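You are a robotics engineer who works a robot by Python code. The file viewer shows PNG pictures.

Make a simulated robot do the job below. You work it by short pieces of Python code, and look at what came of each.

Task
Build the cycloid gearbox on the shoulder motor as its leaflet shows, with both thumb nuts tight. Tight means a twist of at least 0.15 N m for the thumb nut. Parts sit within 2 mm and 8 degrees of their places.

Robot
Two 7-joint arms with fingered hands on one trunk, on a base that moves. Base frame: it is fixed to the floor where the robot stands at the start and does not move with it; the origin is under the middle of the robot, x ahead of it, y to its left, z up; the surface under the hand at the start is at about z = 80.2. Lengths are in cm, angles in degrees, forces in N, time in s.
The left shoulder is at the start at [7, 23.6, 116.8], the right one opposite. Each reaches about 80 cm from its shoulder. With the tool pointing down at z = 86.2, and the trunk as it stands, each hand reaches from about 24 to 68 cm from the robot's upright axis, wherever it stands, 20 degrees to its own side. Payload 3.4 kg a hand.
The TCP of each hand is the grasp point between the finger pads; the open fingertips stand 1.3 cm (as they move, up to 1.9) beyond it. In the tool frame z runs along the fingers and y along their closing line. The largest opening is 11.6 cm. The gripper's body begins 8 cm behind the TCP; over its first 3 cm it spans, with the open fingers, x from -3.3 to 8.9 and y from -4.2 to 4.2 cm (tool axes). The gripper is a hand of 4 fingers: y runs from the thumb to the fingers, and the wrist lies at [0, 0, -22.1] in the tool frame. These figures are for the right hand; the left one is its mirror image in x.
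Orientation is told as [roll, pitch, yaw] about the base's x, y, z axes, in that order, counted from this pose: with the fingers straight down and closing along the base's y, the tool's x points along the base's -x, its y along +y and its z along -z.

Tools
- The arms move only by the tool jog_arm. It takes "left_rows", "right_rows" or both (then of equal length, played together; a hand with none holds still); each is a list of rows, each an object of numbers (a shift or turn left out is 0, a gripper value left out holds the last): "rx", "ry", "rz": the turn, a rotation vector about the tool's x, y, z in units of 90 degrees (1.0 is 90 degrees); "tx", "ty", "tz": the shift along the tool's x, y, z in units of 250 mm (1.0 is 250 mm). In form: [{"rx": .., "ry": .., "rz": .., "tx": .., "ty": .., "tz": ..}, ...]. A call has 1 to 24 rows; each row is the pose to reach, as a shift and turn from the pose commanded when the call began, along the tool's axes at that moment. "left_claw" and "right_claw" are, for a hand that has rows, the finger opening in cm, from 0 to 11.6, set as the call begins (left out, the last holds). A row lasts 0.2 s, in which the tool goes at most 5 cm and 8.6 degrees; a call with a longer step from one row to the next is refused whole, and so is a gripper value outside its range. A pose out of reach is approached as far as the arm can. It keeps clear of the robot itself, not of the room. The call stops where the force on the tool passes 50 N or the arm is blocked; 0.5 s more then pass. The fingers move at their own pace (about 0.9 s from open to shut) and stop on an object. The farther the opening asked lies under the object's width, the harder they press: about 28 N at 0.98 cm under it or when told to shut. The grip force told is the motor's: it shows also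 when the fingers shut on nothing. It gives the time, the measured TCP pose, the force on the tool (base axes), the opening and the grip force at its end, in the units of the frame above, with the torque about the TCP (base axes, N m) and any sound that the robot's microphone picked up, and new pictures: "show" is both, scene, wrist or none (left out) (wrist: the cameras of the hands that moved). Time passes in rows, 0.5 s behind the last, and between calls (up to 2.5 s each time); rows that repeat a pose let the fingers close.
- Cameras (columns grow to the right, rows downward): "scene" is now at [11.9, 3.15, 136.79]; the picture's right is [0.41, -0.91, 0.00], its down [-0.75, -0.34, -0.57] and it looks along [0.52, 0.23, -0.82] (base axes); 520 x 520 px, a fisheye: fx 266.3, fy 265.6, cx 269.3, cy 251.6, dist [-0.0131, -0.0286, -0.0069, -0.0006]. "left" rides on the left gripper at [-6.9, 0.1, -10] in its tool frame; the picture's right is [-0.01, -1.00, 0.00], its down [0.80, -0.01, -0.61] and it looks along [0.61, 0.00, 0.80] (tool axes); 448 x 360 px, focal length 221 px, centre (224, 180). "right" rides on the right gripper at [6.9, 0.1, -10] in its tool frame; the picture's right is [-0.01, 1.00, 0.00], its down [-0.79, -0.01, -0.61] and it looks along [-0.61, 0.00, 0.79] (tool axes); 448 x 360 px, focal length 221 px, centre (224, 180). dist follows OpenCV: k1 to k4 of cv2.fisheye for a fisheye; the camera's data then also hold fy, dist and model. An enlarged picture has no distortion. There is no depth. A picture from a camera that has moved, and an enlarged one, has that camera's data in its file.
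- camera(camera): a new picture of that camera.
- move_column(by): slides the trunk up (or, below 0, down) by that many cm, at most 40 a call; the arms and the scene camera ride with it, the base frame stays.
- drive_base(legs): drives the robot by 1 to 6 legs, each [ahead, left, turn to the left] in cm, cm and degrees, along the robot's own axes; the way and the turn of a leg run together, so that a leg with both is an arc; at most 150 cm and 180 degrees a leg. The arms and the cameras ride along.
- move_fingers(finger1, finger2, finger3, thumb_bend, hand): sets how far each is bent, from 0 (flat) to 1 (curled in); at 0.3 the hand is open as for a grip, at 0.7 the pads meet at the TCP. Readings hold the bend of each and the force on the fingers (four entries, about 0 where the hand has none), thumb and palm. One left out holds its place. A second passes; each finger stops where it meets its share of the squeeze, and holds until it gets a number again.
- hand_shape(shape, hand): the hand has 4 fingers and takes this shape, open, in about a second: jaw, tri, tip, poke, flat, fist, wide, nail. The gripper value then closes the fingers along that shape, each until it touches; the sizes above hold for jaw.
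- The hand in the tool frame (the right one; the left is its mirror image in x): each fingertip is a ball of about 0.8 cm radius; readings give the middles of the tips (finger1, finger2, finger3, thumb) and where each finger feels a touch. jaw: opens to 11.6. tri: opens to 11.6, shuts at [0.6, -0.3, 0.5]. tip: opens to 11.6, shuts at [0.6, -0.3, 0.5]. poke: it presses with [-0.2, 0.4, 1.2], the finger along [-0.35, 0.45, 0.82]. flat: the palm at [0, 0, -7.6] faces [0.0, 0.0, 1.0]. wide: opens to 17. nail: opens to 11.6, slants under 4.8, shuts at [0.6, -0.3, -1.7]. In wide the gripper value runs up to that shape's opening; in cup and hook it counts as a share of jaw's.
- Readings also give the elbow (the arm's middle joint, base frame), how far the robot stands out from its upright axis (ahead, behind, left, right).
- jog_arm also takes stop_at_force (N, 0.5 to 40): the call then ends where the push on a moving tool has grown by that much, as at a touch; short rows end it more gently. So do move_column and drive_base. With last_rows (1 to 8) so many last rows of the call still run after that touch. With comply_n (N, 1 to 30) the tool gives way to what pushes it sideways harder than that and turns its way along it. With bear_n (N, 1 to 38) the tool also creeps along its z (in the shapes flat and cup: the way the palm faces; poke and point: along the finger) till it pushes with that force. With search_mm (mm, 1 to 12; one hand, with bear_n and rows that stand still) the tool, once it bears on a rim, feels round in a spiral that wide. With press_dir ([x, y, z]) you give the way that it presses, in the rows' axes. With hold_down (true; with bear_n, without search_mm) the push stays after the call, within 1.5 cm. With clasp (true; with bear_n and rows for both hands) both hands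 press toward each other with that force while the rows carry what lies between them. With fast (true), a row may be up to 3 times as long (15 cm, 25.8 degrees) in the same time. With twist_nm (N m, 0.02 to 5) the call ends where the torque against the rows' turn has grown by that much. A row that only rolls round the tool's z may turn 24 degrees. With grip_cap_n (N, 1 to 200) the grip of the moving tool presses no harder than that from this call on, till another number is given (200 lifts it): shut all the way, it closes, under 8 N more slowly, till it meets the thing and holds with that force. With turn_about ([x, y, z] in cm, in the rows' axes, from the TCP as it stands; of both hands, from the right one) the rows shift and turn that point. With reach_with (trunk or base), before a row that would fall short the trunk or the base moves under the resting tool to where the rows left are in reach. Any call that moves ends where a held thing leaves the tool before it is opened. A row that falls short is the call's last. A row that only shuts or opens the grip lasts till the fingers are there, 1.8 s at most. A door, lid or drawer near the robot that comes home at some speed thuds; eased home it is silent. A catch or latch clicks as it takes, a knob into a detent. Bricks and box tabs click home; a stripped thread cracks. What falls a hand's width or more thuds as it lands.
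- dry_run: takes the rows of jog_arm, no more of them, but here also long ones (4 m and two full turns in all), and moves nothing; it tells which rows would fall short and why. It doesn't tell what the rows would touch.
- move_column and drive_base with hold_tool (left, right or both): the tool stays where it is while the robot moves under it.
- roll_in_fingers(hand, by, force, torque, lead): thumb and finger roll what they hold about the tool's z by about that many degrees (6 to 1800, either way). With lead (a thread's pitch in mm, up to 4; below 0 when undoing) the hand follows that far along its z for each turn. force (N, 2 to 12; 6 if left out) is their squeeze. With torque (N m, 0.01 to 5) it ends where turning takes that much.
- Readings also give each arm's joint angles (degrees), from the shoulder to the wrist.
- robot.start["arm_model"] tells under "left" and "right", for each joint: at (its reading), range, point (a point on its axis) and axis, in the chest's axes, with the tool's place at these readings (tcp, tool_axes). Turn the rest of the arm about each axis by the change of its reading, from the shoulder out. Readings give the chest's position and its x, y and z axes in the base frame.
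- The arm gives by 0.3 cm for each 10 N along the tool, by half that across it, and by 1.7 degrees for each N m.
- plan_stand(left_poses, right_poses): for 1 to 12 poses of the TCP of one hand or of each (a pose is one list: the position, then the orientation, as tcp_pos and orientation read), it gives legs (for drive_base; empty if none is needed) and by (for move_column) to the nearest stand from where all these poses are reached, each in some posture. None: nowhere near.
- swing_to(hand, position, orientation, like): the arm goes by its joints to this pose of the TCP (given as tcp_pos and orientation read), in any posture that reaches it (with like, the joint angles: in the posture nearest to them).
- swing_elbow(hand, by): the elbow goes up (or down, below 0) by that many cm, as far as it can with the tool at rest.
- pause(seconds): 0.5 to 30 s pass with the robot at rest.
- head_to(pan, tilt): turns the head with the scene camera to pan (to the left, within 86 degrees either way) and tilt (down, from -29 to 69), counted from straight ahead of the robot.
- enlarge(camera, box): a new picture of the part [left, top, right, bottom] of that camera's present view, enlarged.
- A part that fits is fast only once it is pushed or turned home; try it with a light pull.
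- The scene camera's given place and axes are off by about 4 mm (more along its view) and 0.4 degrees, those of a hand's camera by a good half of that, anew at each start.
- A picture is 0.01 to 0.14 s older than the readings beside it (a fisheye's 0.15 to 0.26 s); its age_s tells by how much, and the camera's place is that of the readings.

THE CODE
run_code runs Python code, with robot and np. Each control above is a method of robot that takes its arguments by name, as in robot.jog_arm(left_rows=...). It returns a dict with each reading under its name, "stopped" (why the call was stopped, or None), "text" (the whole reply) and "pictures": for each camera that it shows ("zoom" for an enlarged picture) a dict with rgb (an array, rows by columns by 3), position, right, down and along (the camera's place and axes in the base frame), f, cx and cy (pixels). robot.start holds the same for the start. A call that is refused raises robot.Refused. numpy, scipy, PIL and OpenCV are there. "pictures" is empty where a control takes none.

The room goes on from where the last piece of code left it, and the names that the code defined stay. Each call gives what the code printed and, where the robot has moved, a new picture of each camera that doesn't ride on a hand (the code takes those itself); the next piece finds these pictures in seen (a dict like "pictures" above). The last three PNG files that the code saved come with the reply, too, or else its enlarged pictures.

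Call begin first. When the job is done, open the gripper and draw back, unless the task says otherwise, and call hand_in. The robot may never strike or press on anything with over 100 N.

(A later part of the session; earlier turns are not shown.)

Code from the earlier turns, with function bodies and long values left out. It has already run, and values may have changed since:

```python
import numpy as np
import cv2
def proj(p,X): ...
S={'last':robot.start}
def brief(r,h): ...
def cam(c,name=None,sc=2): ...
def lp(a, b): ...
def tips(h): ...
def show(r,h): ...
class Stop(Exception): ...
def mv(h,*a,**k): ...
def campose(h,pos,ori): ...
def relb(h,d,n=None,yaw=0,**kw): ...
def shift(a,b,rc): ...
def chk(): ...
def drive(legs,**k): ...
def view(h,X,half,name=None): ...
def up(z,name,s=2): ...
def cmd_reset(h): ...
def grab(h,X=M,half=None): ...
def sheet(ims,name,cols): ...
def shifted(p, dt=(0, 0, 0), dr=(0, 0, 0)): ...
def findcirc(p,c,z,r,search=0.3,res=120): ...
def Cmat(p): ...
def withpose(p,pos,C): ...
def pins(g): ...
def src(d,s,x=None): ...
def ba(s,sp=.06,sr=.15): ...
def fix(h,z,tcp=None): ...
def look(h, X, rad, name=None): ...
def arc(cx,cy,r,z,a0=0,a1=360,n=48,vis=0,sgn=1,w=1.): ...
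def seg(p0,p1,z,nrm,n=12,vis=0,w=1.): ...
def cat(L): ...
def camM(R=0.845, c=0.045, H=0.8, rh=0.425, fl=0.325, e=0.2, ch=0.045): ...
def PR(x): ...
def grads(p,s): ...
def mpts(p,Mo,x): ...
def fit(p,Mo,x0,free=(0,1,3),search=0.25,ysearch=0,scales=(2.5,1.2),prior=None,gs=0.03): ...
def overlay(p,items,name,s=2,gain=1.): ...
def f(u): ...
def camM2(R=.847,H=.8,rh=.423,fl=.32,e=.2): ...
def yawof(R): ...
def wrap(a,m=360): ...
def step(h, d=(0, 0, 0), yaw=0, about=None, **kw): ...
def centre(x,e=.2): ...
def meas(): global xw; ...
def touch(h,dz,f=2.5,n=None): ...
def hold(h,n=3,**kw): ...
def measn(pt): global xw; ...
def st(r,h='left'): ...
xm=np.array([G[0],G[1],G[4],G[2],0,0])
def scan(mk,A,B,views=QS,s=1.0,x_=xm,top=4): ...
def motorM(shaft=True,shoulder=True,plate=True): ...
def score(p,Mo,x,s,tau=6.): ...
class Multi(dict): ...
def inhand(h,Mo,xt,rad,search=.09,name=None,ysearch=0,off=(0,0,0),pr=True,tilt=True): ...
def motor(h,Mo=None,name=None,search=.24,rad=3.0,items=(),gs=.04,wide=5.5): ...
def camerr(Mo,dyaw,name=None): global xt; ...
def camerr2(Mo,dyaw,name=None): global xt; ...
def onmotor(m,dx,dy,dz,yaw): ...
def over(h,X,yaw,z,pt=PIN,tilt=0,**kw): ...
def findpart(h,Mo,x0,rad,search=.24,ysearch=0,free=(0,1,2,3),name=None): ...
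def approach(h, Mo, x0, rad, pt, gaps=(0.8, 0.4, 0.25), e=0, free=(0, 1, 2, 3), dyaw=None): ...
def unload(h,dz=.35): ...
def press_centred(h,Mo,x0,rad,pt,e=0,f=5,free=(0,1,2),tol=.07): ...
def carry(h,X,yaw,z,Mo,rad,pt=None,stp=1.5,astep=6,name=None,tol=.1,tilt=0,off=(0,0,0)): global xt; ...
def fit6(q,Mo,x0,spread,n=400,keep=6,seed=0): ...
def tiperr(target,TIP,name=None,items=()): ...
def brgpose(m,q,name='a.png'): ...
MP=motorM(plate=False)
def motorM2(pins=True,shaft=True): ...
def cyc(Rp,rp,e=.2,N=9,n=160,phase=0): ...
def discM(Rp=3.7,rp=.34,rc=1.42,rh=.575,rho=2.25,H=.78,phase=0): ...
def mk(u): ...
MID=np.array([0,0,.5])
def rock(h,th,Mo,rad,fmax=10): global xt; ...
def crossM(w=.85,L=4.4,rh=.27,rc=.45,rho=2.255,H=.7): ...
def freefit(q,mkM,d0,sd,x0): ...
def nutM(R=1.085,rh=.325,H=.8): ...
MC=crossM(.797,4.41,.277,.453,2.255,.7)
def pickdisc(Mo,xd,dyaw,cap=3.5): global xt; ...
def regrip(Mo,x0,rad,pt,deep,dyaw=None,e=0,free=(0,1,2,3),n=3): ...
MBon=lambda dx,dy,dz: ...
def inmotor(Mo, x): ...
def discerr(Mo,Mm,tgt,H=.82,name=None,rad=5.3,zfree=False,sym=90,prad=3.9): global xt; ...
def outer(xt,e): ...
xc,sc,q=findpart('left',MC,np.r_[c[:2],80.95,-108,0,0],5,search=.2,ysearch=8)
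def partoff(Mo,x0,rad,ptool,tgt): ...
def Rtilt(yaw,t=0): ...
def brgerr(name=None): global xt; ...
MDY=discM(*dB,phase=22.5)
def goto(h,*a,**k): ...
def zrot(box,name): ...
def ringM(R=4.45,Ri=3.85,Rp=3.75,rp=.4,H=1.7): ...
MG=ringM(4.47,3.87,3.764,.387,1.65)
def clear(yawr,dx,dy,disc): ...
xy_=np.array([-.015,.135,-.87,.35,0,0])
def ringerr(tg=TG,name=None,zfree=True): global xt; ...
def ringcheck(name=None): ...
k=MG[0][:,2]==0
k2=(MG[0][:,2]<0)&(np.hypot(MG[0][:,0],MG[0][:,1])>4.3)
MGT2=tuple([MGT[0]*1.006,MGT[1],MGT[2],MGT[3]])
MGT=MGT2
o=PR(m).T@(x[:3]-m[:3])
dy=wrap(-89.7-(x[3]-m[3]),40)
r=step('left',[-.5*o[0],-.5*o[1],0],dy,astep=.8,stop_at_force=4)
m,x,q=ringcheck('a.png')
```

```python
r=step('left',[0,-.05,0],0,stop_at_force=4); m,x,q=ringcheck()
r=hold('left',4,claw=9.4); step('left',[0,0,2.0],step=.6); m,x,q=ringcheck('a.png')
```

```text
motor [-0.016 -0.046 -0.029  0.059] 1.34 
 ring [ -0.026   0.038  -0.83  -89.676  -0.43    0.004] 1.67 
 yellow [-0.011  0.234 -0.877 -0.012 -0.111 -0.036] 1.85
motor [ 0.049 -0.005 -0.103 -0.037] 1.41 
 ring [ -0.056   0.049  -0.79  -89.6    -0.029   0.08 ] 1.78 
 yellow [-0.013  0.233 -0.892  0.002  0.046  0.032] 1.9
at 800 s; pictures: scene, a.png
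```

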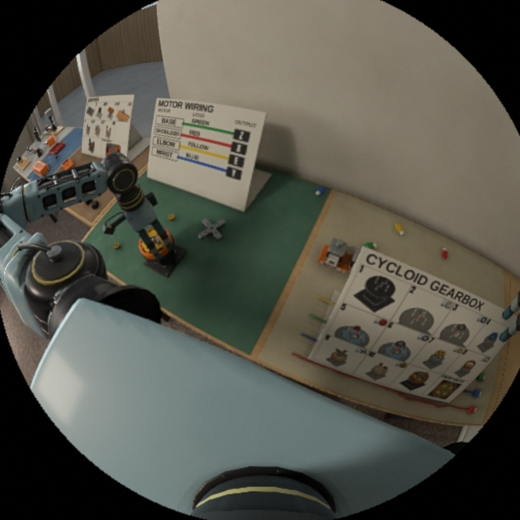

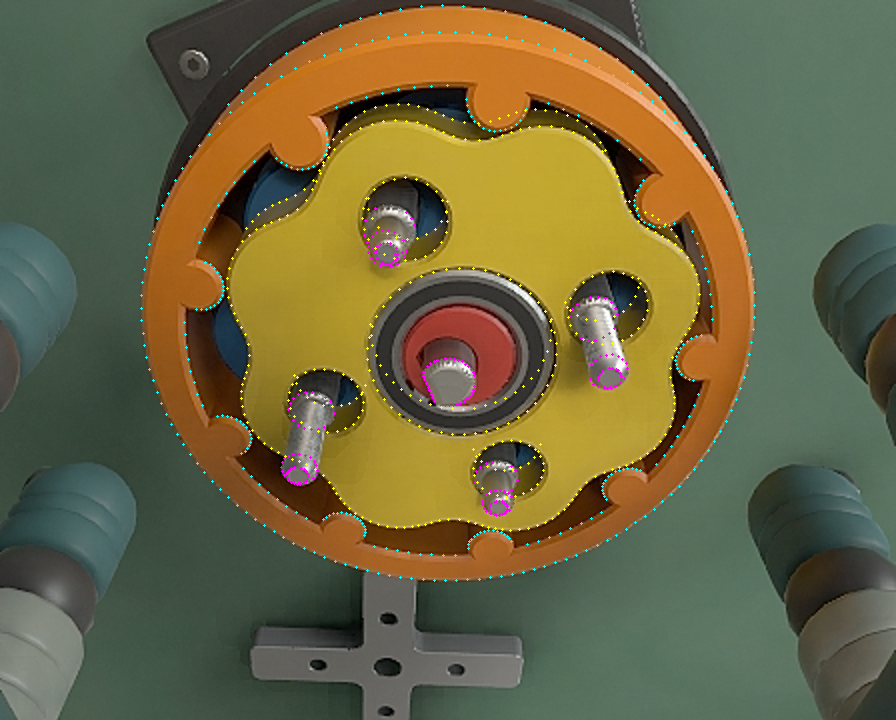

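```python
step('left',[0,0,3.5],step=1.2)
print(xc)
r=goto('left',[44,47,93],[0,0,-150],cl=6); r=goto('left',[45.5,46,88],[0,0,-110]); print(r['left_elbow'],r['left_joint angles'])
xc,sc,q=findpart('left',MC,xc,5,search=.4,ysearch=4,free=(0,1,2,3),name='a.png'); print(xc.round(3),sc)
cam('left','l.png');
```

```text
[  47.25245254   42.12603493   80.97433061 -109.74972097    0.            0.        ]
[17.2, 52.98, 119.47] [60.1, 84.7, -78.2, 103.1, 82.8, -73.3, -0.2]
[  47.274   42.22    80.977 -109.781    0.       0.   ] 1.9164464177089302
at 805 s; pictures: scene, a.png, l.png
```

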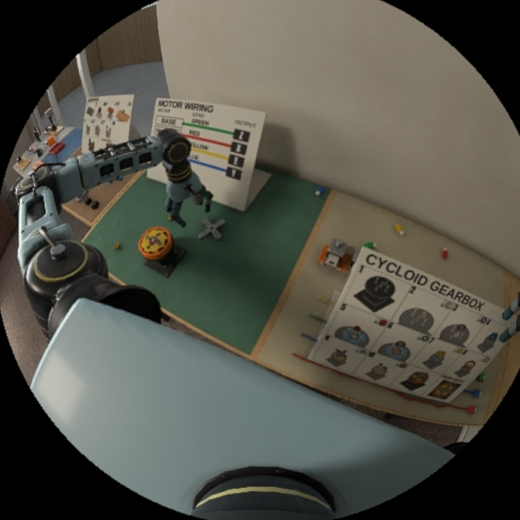

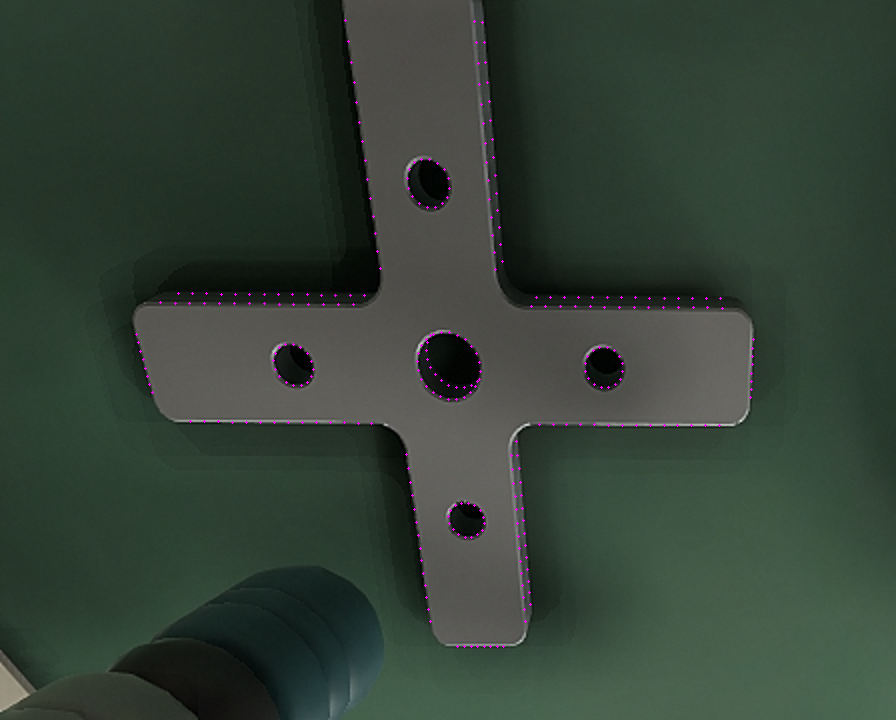

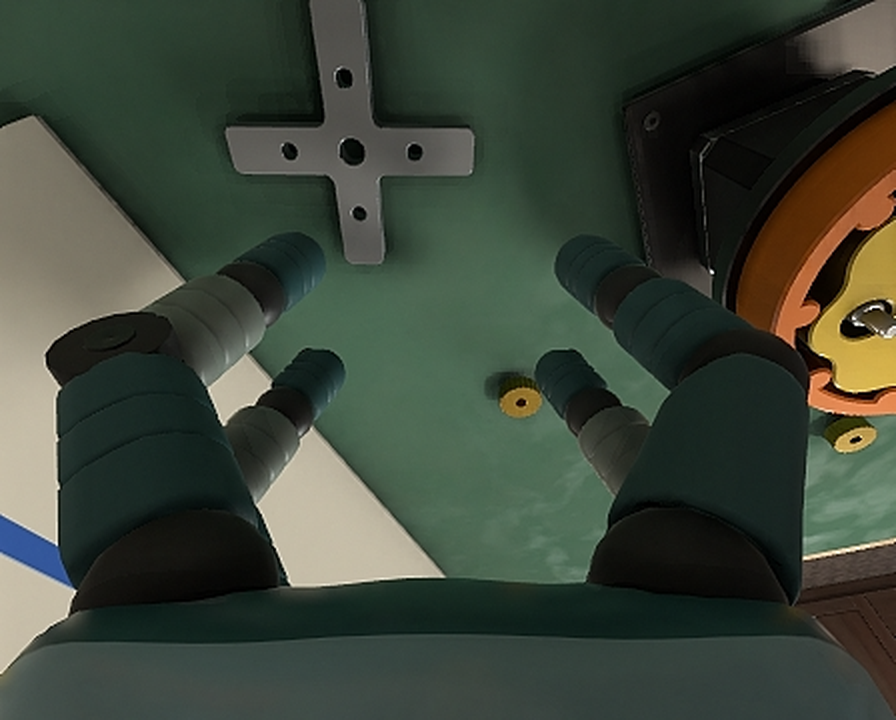

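```python
MN=nutM(); xn2=np.array([44.32,56.01,81.1,0,0,0]); xn2,sc,q=findpart('left',MN,xn2,1.6,search=.5,free=(0,1)); print(xn2.round(2),sc)
r=over('left',xc,xc[3],85,pt=MID,cl=2.5)
r=over('left',xc,xc[3],82.8,pt=MID,step=1)
x=approach('left',MC,xc,4.6,MID,gaps=(.8,.45,.3),dyaw=0)
x=press_centred('left',MC,xc,4.6,MID,f=4,free=(0,1,2,3),tol=.12)
st(S['last']); cam('left','l.png');
```

```text
[44.41 56.28 81.1   0.    0.    0.  ] 1.3941136892711503
  off [-0.145  0.116  1.49 ] 0.3 1.39
  off [-0.11   0.002  0.878] 0.2 1.51
  off [ 0.014 -0.11   0.527] 0.3 1.54
  off [0.081 0.006 0.223] 0.3 1.6
t 810.8 stop stopped in row 4 (left hand): the force on the tool changed by as much as was asked; the commanded pose now lies on the row's line, as far along as the tool got pos [47.25, 42.26, 81.59] ori [-0.2, 0.2, -110.0] F [-0.6, -0.2, -0.9] T [0.01, 0.0, -0.02] w 2.63 gf 0.1
  pressed [-0.012  0.057  0.194] tool [ 0.05  -0.031 -0.193] 1.59
z 81.56 Fz [0.09, 0.24, 3.65] w 2.66 gf 0.0 ff [4.2, 0.1, 0.1, 0.0, 0.0, 0.0] 
   tips [[-1.91, 2.01, 0.39], [1.91, 1.97, 0.25], [1.9, -2.07, 0.46], [-1.85, -2.14, 0.45]] 
   touch [[-1.93, 2.21, 1.37], None, None, None]
at 812 s; pictures: scene, l.png
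```

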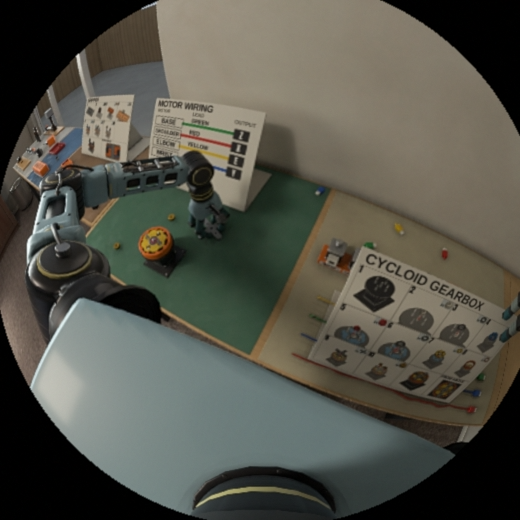

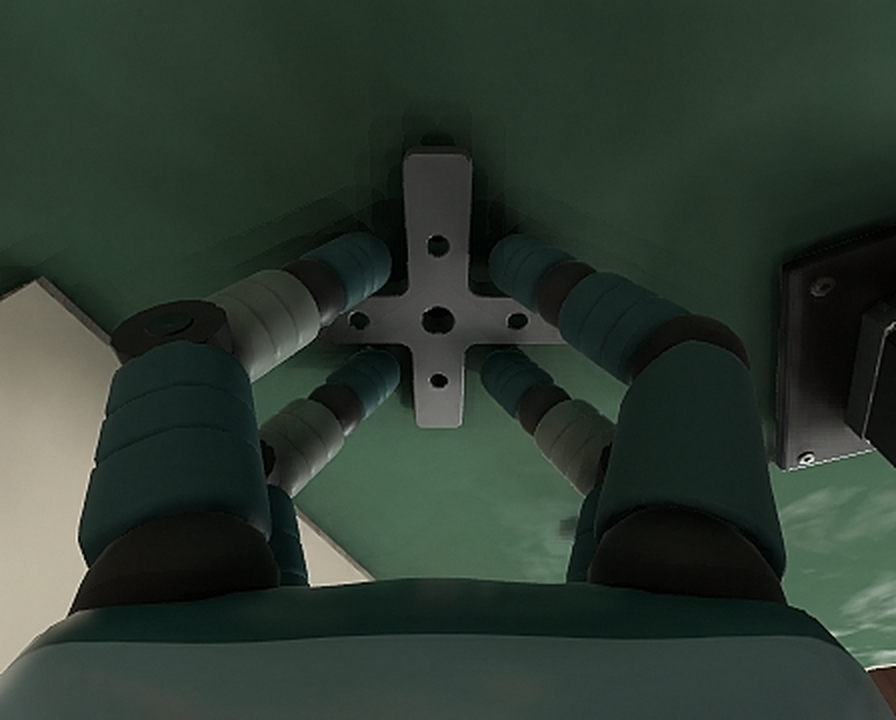

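```python
r=hold('left',8,claw=1.0,grip_cap_n=2.5,bear_n=5); st(r)
r=hold('left',5,bear_n=6); st(r)
xt,q,x=inhand('left',MC,np.r_[0,0,.7,0,0,0],4.6,search=.15)
unload('left',.8); r=hold('left',3); st(r)
xt,q,x=inhand('left',MC,xt,4.6,name='a.png'); cmd_reset('left')
```

```text
z 81.61 Fz [0.41, -0.19, 4.2] w 1.75 gf 2.7 ff [3.2, 3.0, 2.2, 0.0, 1.0, 0.0] 
   tips [[-1.86, 1.33, 0.4], [1.95, 1.5, 0.41], [1.9, -1.45, 0.42], [-1.83, -1.48, 0.33]] 
   touch [[-2.0, 1.23, 0.96], [1.85, 1.18, 0.92], [1.78, -0.95, 0.73], [-1.86, -0.94, 0.58]]
z 81.61 Fz [0.9, -0.35, 5.65] w 1.75 gf 2.8 ff [3.9, 3.4, 2.7, 0.0, 1.1, 0.0] 
   tips [[-1.86, 1.33, 0.4], [1.95, 1.5, 0.41], [1.9, -1.45, 0.42], [-1.83, -1.48, 0.33]] 
   touch [[-2.02, 1.36, 1.1], [1.85, 1.31, 0.89], [1.77, -1.04, 0.89], [-1.95, -0.92, 0.53]]
in hand [0.009, -0.017, 0.729, -1.366, 0.145, 0.056] 1.26
z 81.99 Fz [-0.04, -0.19, -0.32] w 1.74 gf 2.3 ff [0.7, 1.5, 1.5, 0.0, 0.6, 0.1] 
   tips [[-1.96, 1.44, 0.35], [1.95, 1.5, 0.41], [1.9, -1.45, 0.42], [-1.83, -1.48, 0.33]] 
   touch [[-1.81, 0.81, 0.49], [1.81, 0.86, 0.45], [1.73, -0.74, 0.44], [-1.96, -0.75, 0.46]]
in hand [0.025, -0.003, 0.789, -0.723, -0.082, 1.313] 1.19
at 817 s; pictures: scene, a.png
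```

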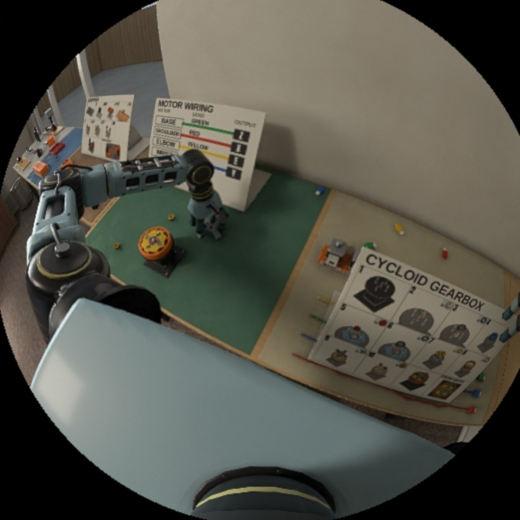

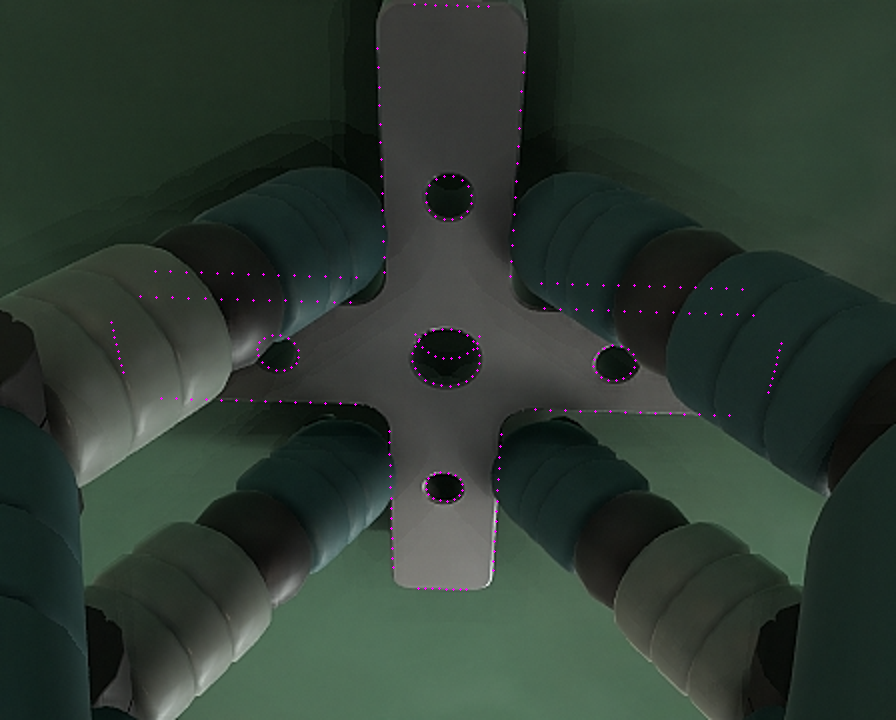

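```python
carry('left',[46,48.5],-105,82.1,MC,4.6,stp=1.0,tol=.15)
carry('left',[45.6,49.5],-100,83.0,MC,4.6,stp=.5,tol=.15)
xn2,sc,q=findpart('left',MN,xn2,1.6,search=.5,free=(0,1),name='a.png'); print(xn2.round(2),sc); cam('left','l.png');
```

```text
in hand [0.028, 0.001, 0.799, -0.724, -0.059, 1.785] 1.22
    [45.84, 48.59, 82.17] [0.8, 1.4, 1.5, 0.1, 0.6, 0.0]
in hand [0.057, 0.004, 0.857, -0.528, -0.707, 2.119] 1.16
    [45.55, 49.48, 82.99] [0.7, 1.4, 1.6, 0.0, 0.6, 0.0]
[44.38 56.41 81.1   0.    0.    0.  ] 1.272414135270499
at 820 s; pictures: scene, a.png, l.png
```

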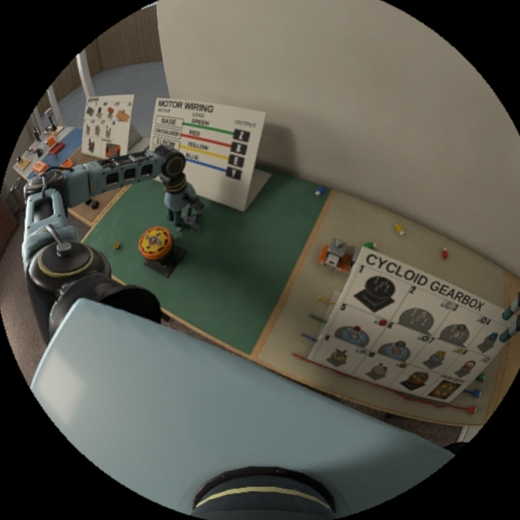

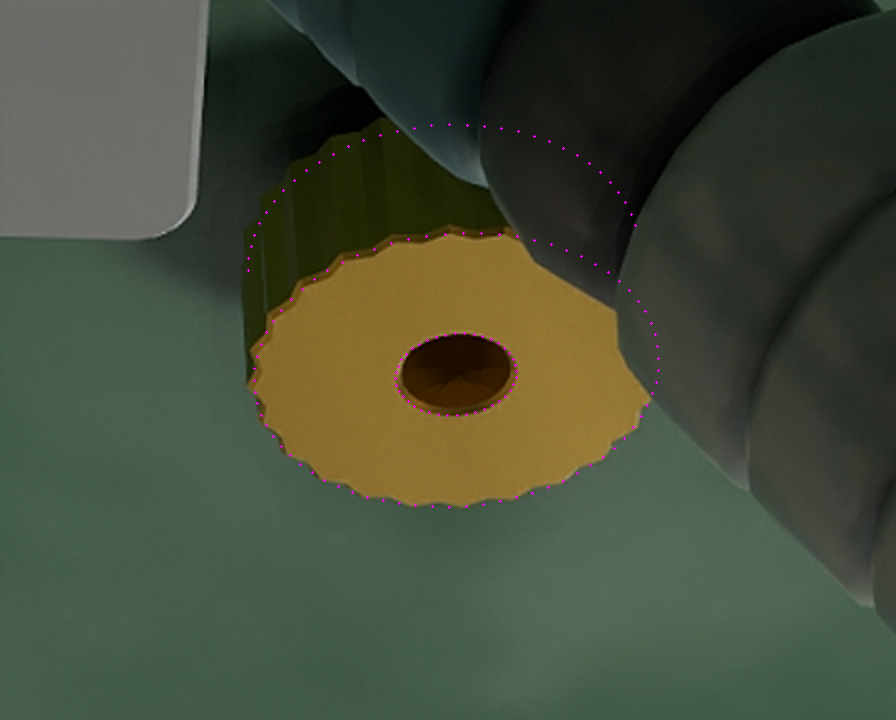

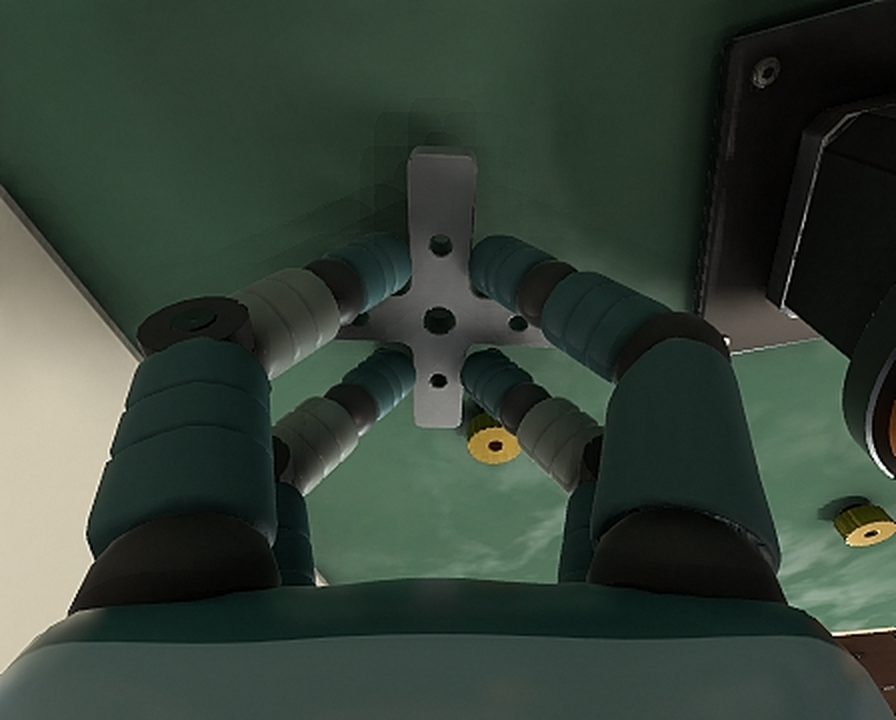

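```python
over('left',[44.9,51.5],-100,83.15,pt=xt[:3],step=.7)
over('left',[44.36,56.12],-100,83.15,pt=xt[:3],step=.8)
r=touch('left',.45,f=1.5); st(r)
xt,q,x=inhand('left',MC,xt,4.6,name='a.png'); print(x.round(2)); cam('left','l.png');
```

```text
t 825.3 stop stopped in row 6 (left hand): the force on the tool changed by as much as was asked; the commanded pose now lies on the row's line, as far along as the tool got pos [44.42, 56.14, 82.82] ori [0.2, 0.1, -99.9] F [0.0, 0.1, -0.1] T [0.02, -0.04, 0.01] w 1.79 gf 2.5
z 82.82 Fz [0.0, 0.1, -0.1] w 1.79 gf 2.5 ff [0.8, 1.8, 1.8, 0.0, 0.8, 0.1] 
   tips [[-1.96, 1.44, 0.35], [1.95, 1.5, 0.41], [1.9, -1.45, 0.42], [-1.83, -1.48, 0.33]] 
   touch [[-1.89, 0.76, 0.44], [1.88, 0.82, 0.55], [1.84, -0.76, 0.55], [-1.85, -0.81, 0.54]]
in hand [0.039, -0.028, 0.779, -0.262, -0.25, 0.585] 1.24
[  44.35   56.21   82.02 -100.19    0.47    0.27]
at 825 s; pictures: scene, a.png, l.png
```

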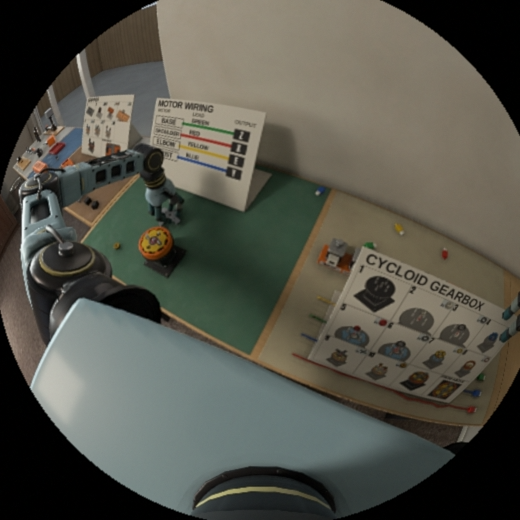

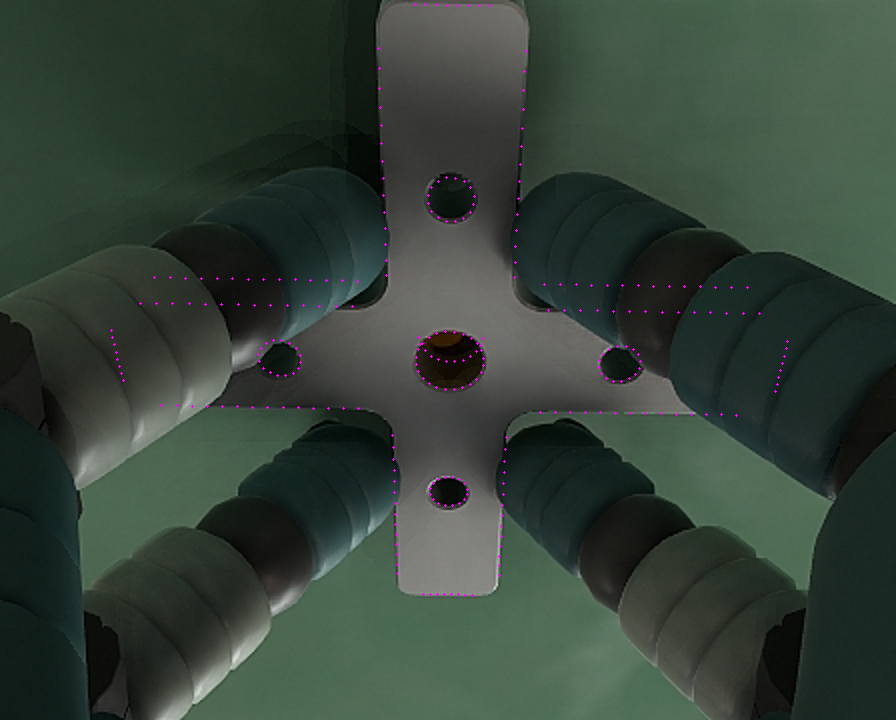

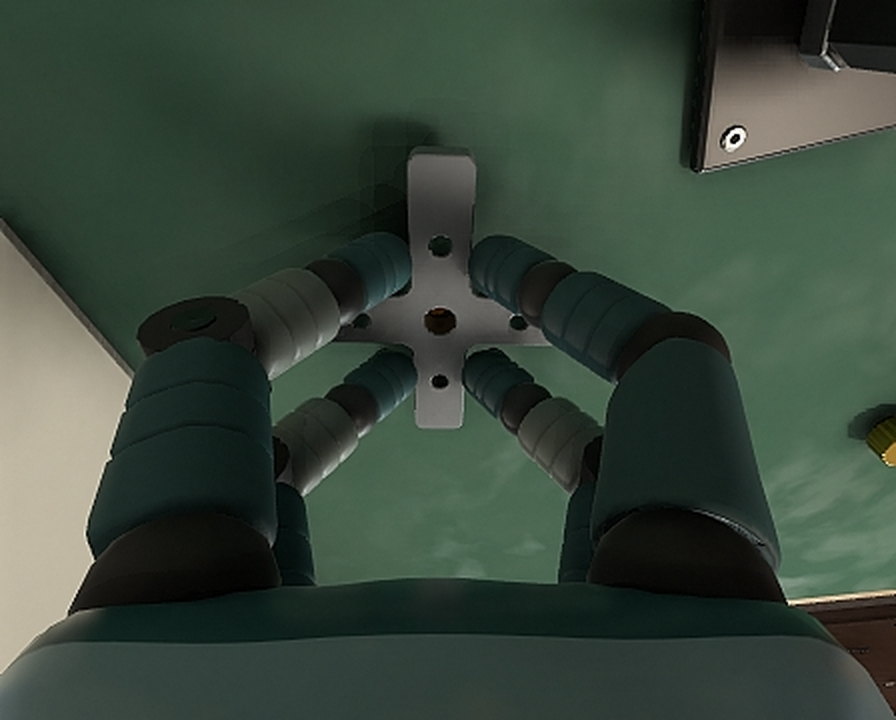

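```python
r=hold('left',4,claw=2.4); xc=x.copy(); xc[4:]=0
x=regrip(MC,xc,4.6,MID,.3,dyaw=0,n=4)
r=hold('left',8,claw=1.0,grip_cap_n=3.5); st(r)
xt,q,x=inhand('left',MC,np.r_[0,0,.2,0,0,0],4.6,search=.15)
step('left',[0,0,.6],step=.3); r=hold('left',3); st(r)
xt,q,x=inhand('left',MC,xt,4.6,name='a.png')
```

```text
off [ 0.016 -0.026  0.543] -0.0 1.43
  off [0.033 0.005 0.02 ] -0.0 1.53
z 82.41 Fz [-0.12, 0.14, -0.04] w 1.34 gf 3.7 ff [3.5, 2.1, 2.2, 0.0, 3.5, 0.0] 
   tips [[-1.93, 1.42, 0.54], [1.9, 1.46, 0.36], [1.94, -1.41, 0.35], [-1.8, -1.42, 0.48]] 
   touch [[-1.9, 0.78, 0.55], [1.94, 0.73, 0.4], [1.94, -0.77, 0.35], [-1.85, -0.79, 0.49]]
in hand [-0.029, 0.014, 0.171, 0.365, -0.359, 1.265] 1.4
z 82.98 Fz [0.05, -0.04, -0.02] w 1.34 gf 3.6 ff [3.6, 2.3, 2.1, 0.0, 3.5, 0.0] 
   tips [[-1.93, 1.42, 0.54], [1.9, 1.46, 0.36], [1.94, -1.41, 0.35], [-1.8, -1.42, 0.48]] 
   touch [[-1.92, 0.84, 0.57], [1.9, 0.8, 0.38], [1.92, -0.89, 0.36], [-1.78, -0.78, 0.49]]
in hand [-0.058, 0.014, 0.133, 0.328, -0.24, 1.074] 1.39
at 831 s; pictures: scene, a.png
```

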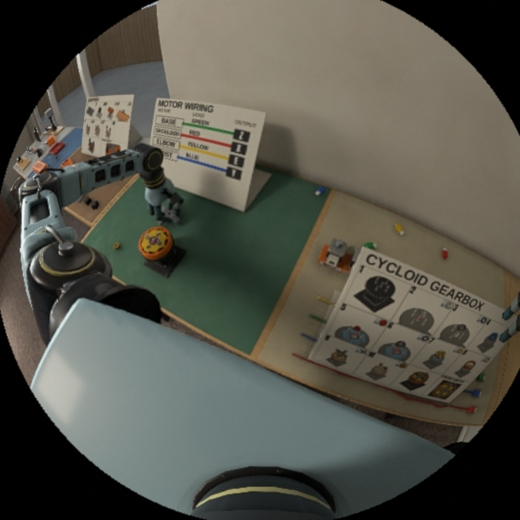

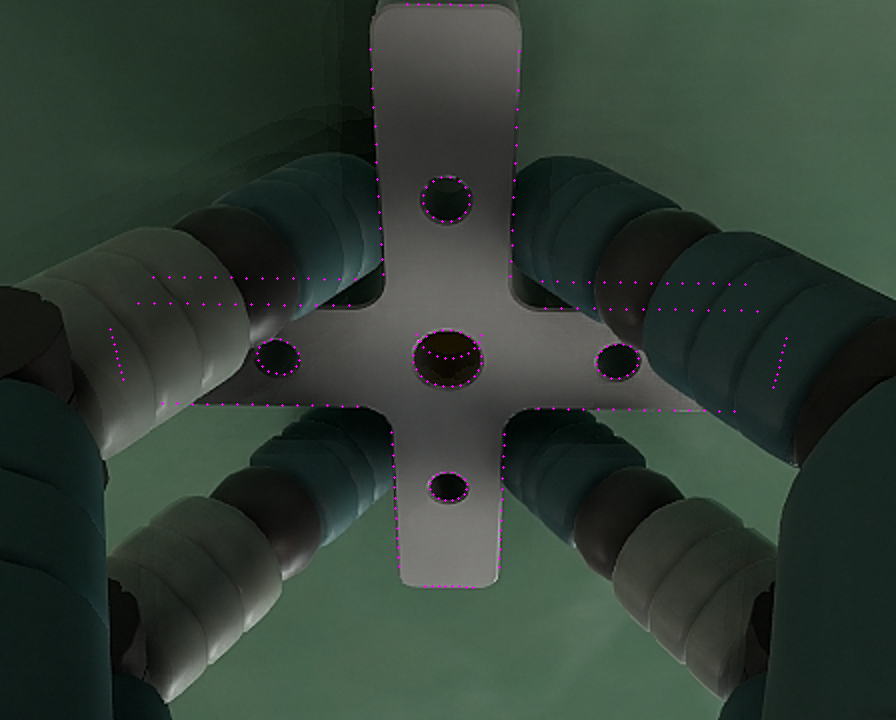

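```python
carry('left',[44.3,55.5],-97,87,MC,4.6,stp=1.0)
carry('left',[43,54],-92,93.0,MC,4.6,stp=1.2)
carry('left',xm,-86.1,93.0,MC,4.6,stp=1.2); print(S['last']['left_elbow'],S['last']['left_joint angles'])
q=look('left',xm[:3]+[0,0,-.5],5.5,'a.png'); cam('left','l.png');
```

```text
in hand [-0.057, -0.013, 0.123, 0.392, -0.144, 0.38] 1.38
    [44.42, 55.61, 87.02] [4.0, 2.0, 2.1, 0.0, 3.9, 0.0]
in hand [-0.001, -0.012, 0.194, 0.302, -0.078, 0.243] 1.36
    [43.15, 54.23, 92.98] [3.9, 2.1, 2.2, 0.1, 3.9, 0.0]
in hand [-0.007, -0.014, 0.187, 0.229, -0.318, -0.094] 1.41
    [32.69, 48.56, 92.9] [3.9, 2.1, 2.1, 0.1, 3.9, 0.0]
[4.63, 52.04, 127.53] [56.5, 115.5, -79.1, 126.8, 89.1, -65.4, 17.3]
at 837 s; pictures: scene, a.png, l.png
```

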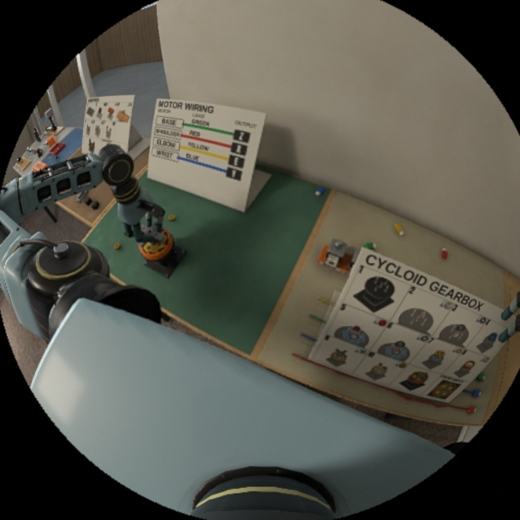

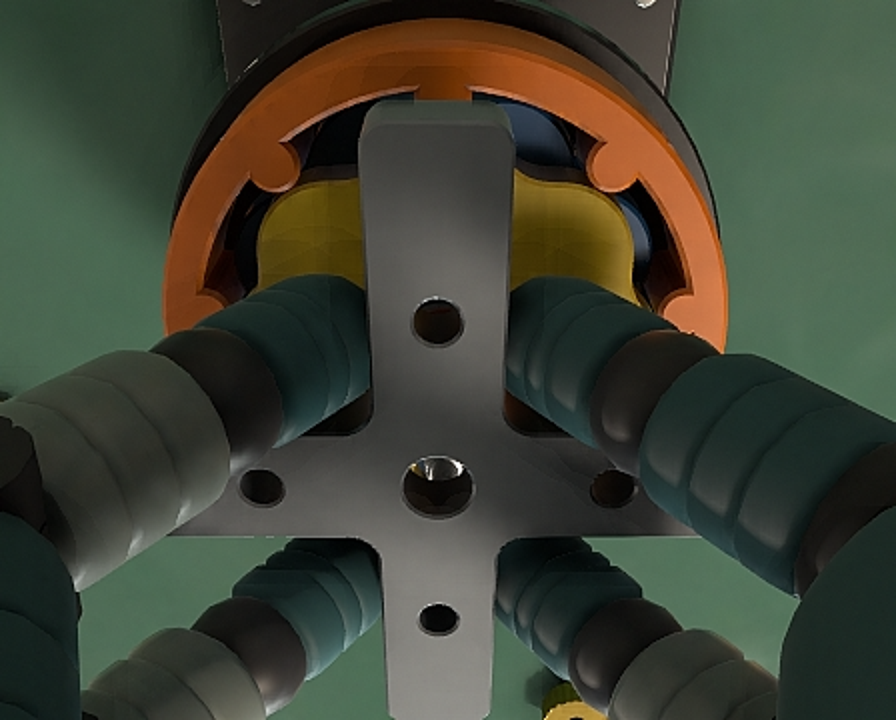

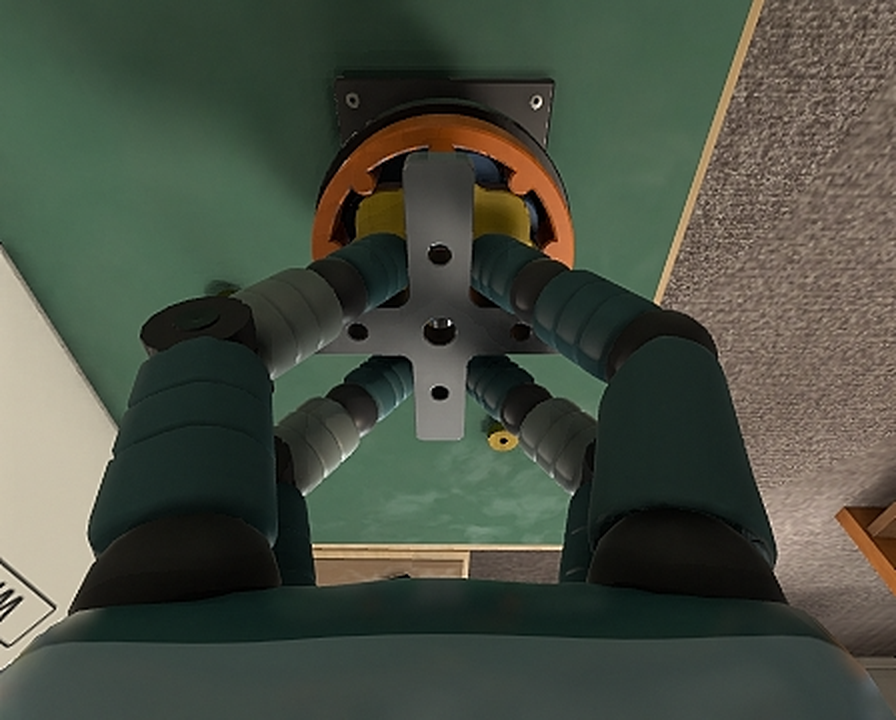

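```python
xy_=np.array([-.012,.234,-.88,0,0,0]); xg_=np.array([-.035,.045,-.81,-89.63,0,0])
kk=MDY[0][:,2]==0; MDYT=tuple(a[kk] for a in MDY)
MM5=cat([inmotor(MGT,xg_),inmotor(MDYT,xy_)])
def addmask(q,poly):
    p=fix('left',cam('left')); H,W=q['rgb'].shape[:2]
    Mk=np.ones((720,896),np.uint8); cv2.fillPoly(Mk,[np.array(poly,np.int32)],0)
    u,v=np.meshgrid(np.arange(W)+.5,np.arange(H)+.5)
    D=np.array(q['along'])+((u-q['cx'])/q['f'])[...,None]*np.array(q['right'])+((v-q['cy'])/q['f'])[...,None]*np.array(q['down'])
    uv=proj(p,np.array(q['position'])+10*D.reshape(-1,3))*2
    q['mask']=Mk[np.clip(uv[:,1],0,719).astype(int),np.clip(uv[:,0],0,895).astype(int)].reshape(H,W)>0; return q
PC=[(398,144),(479,144),(479,228),(520,228),(570,258),(640,275),(896,380),(896,720),(0,720),(0,380),(240,275),(310,258),(360,228),(398,228)]
def crosserr(name=None,dz=.92):
    global xt
    xt,q,x=inhand('left',MC,xt,4.4,pr=False)
    qw=addmask(look('left',xm[:3]+[0,-2.2,-.9],4.2),PC)
    m,sc=fit(qw,MM5,xm,search=.32,free=(0,1,2,3),gs=.04,scales=(2.,1.))
    if name: overlay(qw,[(MM5,m),(MC,x),(MP,m)],name,gain=1.3)
    T=onmotor(m,0,0,dz,-90); e=T[:3]-(x[:3]+PR(x)@[0,0,-.77]); ey=wrap(T[3]-x[3],90)
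    print('xt',xt.round(2),'motor',(m-xm)[:4].round(3),round(sc,2),'\n    err',e.round(3),'yaw',round(ey,2),'tilt',x[4:].round(2),S['last']['left_wrist_force'],S['last']['left_tcp_pos']); return e,ey
e,ey=crosserr()
step('left',[e[0]*.7,e[1]*.7,e[2]+.6],ey,step=.5,stop_at_force=3); e,ey=crosserr('a.png')
```

```text
xt [-0.   -0.01  0.19  0.25 -0.19  0.06] motor [ 0.081 -0.07   0.082  0.014] 0.41 
    err [ 0.001 -0.078 -1.384] yaw 0.15 tilt [ 0.39 -0.48] [-0.1, -0.3, -0.7] [32.69, 48.56, 92.9]
xt [-0.   -0.01  0.19  0.28 -0.26  0.15] motor [ 0.039  0.008  0.027 -0.002] 0.38 
    err [-0.014 -0.058 -0.624] yaw -0.35 tilt [ 0.42 -0.24] [-0.1, 0.2, -0.9] [32.63, 48.67, 92.21]
at 838 s; pictures: scene, a.png
```

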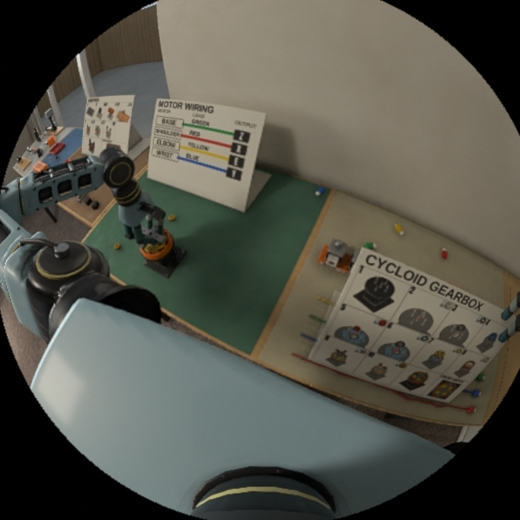

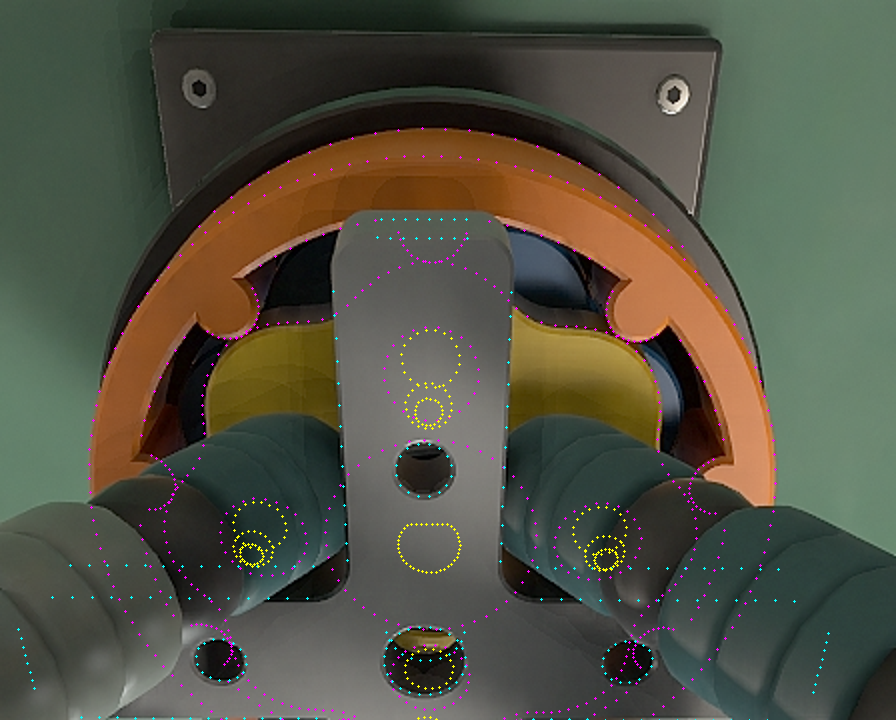

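```python
print(np.unique(MC[0][:,2]), np.abs(MC[0][:,0]).max())
MH=cat([arc(2.255*np.cos(a),2.255*np.sin(a),.277,0,n=32,sgn=-1) for a in np.radians([0,90,180,270])]+[arc(0,0,.45,0,n=40,sgn=-1)])
xt,q,x=inhand('left',MC,xt,4.4)
q2=look('left',x[:3]+[0,-.3,0],3.0)
x2,sc=fit(q2,MH,x,search=0,free=(0,1,2,3),scales=(1.5,1.)); print((x2-x).round(3),sc)
overlay(q2,[(MH,x2),(MC,x)],'a.png',gain=1.5); overlay(q,[(MH,x2),(MC,x)],'b.png',gain=1.5)
```

```text
[-0.7  0. ] 4.41
in hand [-0.002, -0.014, 0.19, 0.271, -0.242, 0.132] 1.43
[ 0.013 -0.04   0.044  0.045  0.     0.   ] 1.8890639251633925
at 838 s; pictures: a.png, b.png
```

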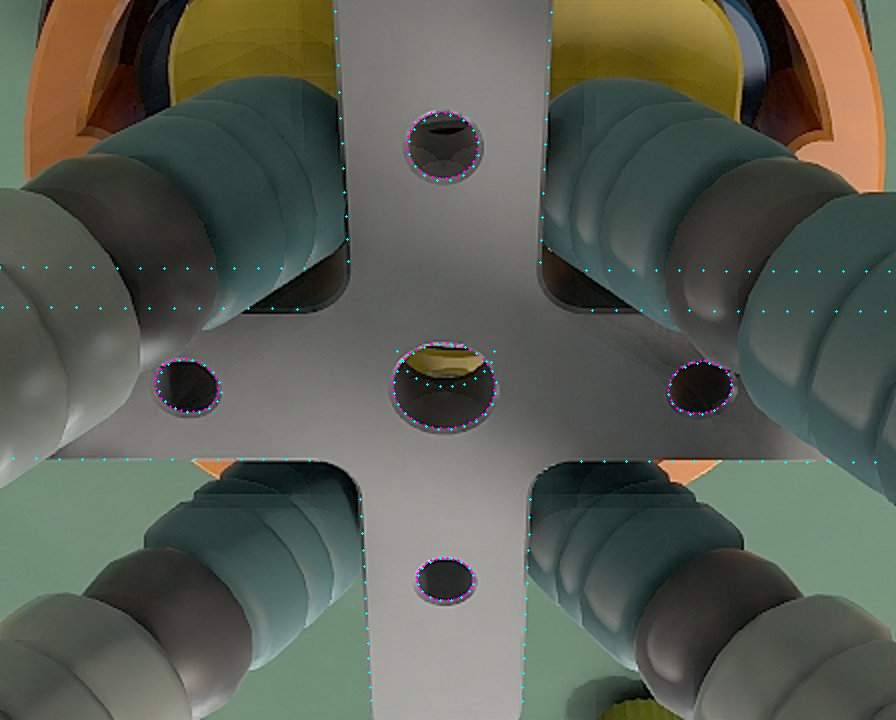

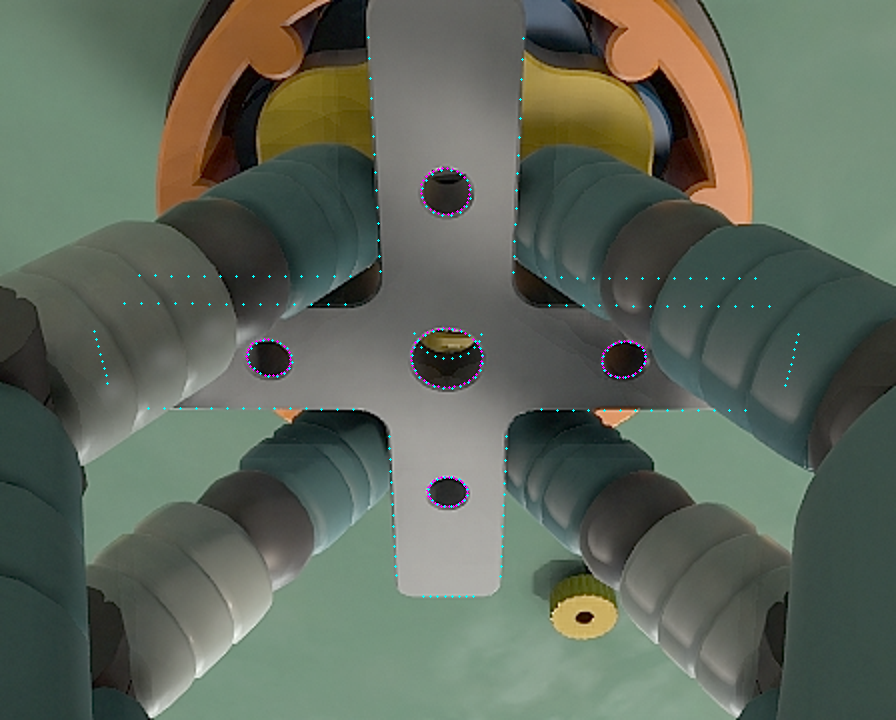

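```python
BI=np.array([-.01,.04,0])
e=e+BI; step('left',[e[0]*.6,e[1]*.6,e[2]+.15],ey*.7,step=.3,stop_at_force=3); e,ey=crosserr(); e=e+BI
for i in range(3):
    if np.abs(e[:2]).max()<.05: break
    step('left',[e[0]*.5,e[1]*.5,0],0,stop_at_force=3); e,ey=crosserr(); e=e+BI
r=touch('left',.7,f=2); st(r); e,ey=crosserr('a.png'); look('left',xm[:3]+[0,0,1],3.2,'b.png');
```

```text
xt [ 0.   -0.01  0.19  0.29 -0.28  0.17] motor [ 0.039  0.031  0.041 -0.104] 0.36 
    err [ 0.007 -0.096 -0.072] yaw 0.1 tilt [ 0.32 -0.11] [0.0, -0.4, -1.2] [32.64, 48.77, 91.63]
xt [-0.   -0.01  0.19  0.3  -0.3   0.16] motor [ 0.115 -0.075  0.037  0.04 ] 0.35 
    err [ 0.081 -0.038 -0.097] yaw 0.19 tilt [ 0.38 -0.23] [0.9, -1.2, -0.7] [32.71, 48.57, 91.58]
xt [-0.01 -0.02  0.18  0.33 -0.17  0.2 ] motor [ 0.114 -0.075  0.042 -0.012] 0.36 
    err [ 0.041 -0.026 -0.126] yaw 0.1 tilt [ 0.24 -0.2 ] [0.0, -0.2, -0.6] [32.75, 48.58, 91.6]
t 841.5 stop stopped in row 5 (left hand): the force on the tool changed by as much as was asked; the commanded pose now lies on the row's line, as far along as the tool got pos [32.56, 48.52, 91.49] ori [0.3, 0.1, -86.2] F [0.0, 0.7, -0.4] T [-0.01, 0.0, 0.01] w 1.41 gf 3.2
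z 91.49 Fz [0.0, 0.7, -0.4] w 1.41 gf 3.2 ff [4.2, 2.7, 2.3, 0.0, 4.4, 0.0] 
   tips [[-1.86, 1.44, 0.5], [1.87, 1.38, 0.39], [1.92, -1.53, 0.35], [-1.9, -1.34, 0.39]] 
   touch [[-1.91, 0.86, 0.47], [1.84, 0.73, 0.36], [1.89, -0.79, 0.38], [-1.82, -0.76, 0.38]]
xt [ 0.02 -0.    0.18  1.22 -0.35  0.27] motor [ 0.012 -0.011  0.09   0.025] 0.35 
    err [0.045 0.013 0.093] yaw -0.76 tilt [ 0.42 -0.02] [0.0, 0.7, -0.4] [32.56, 48.52, 91.49]
at 841 s; pictures: scene, a.png, b.png
```

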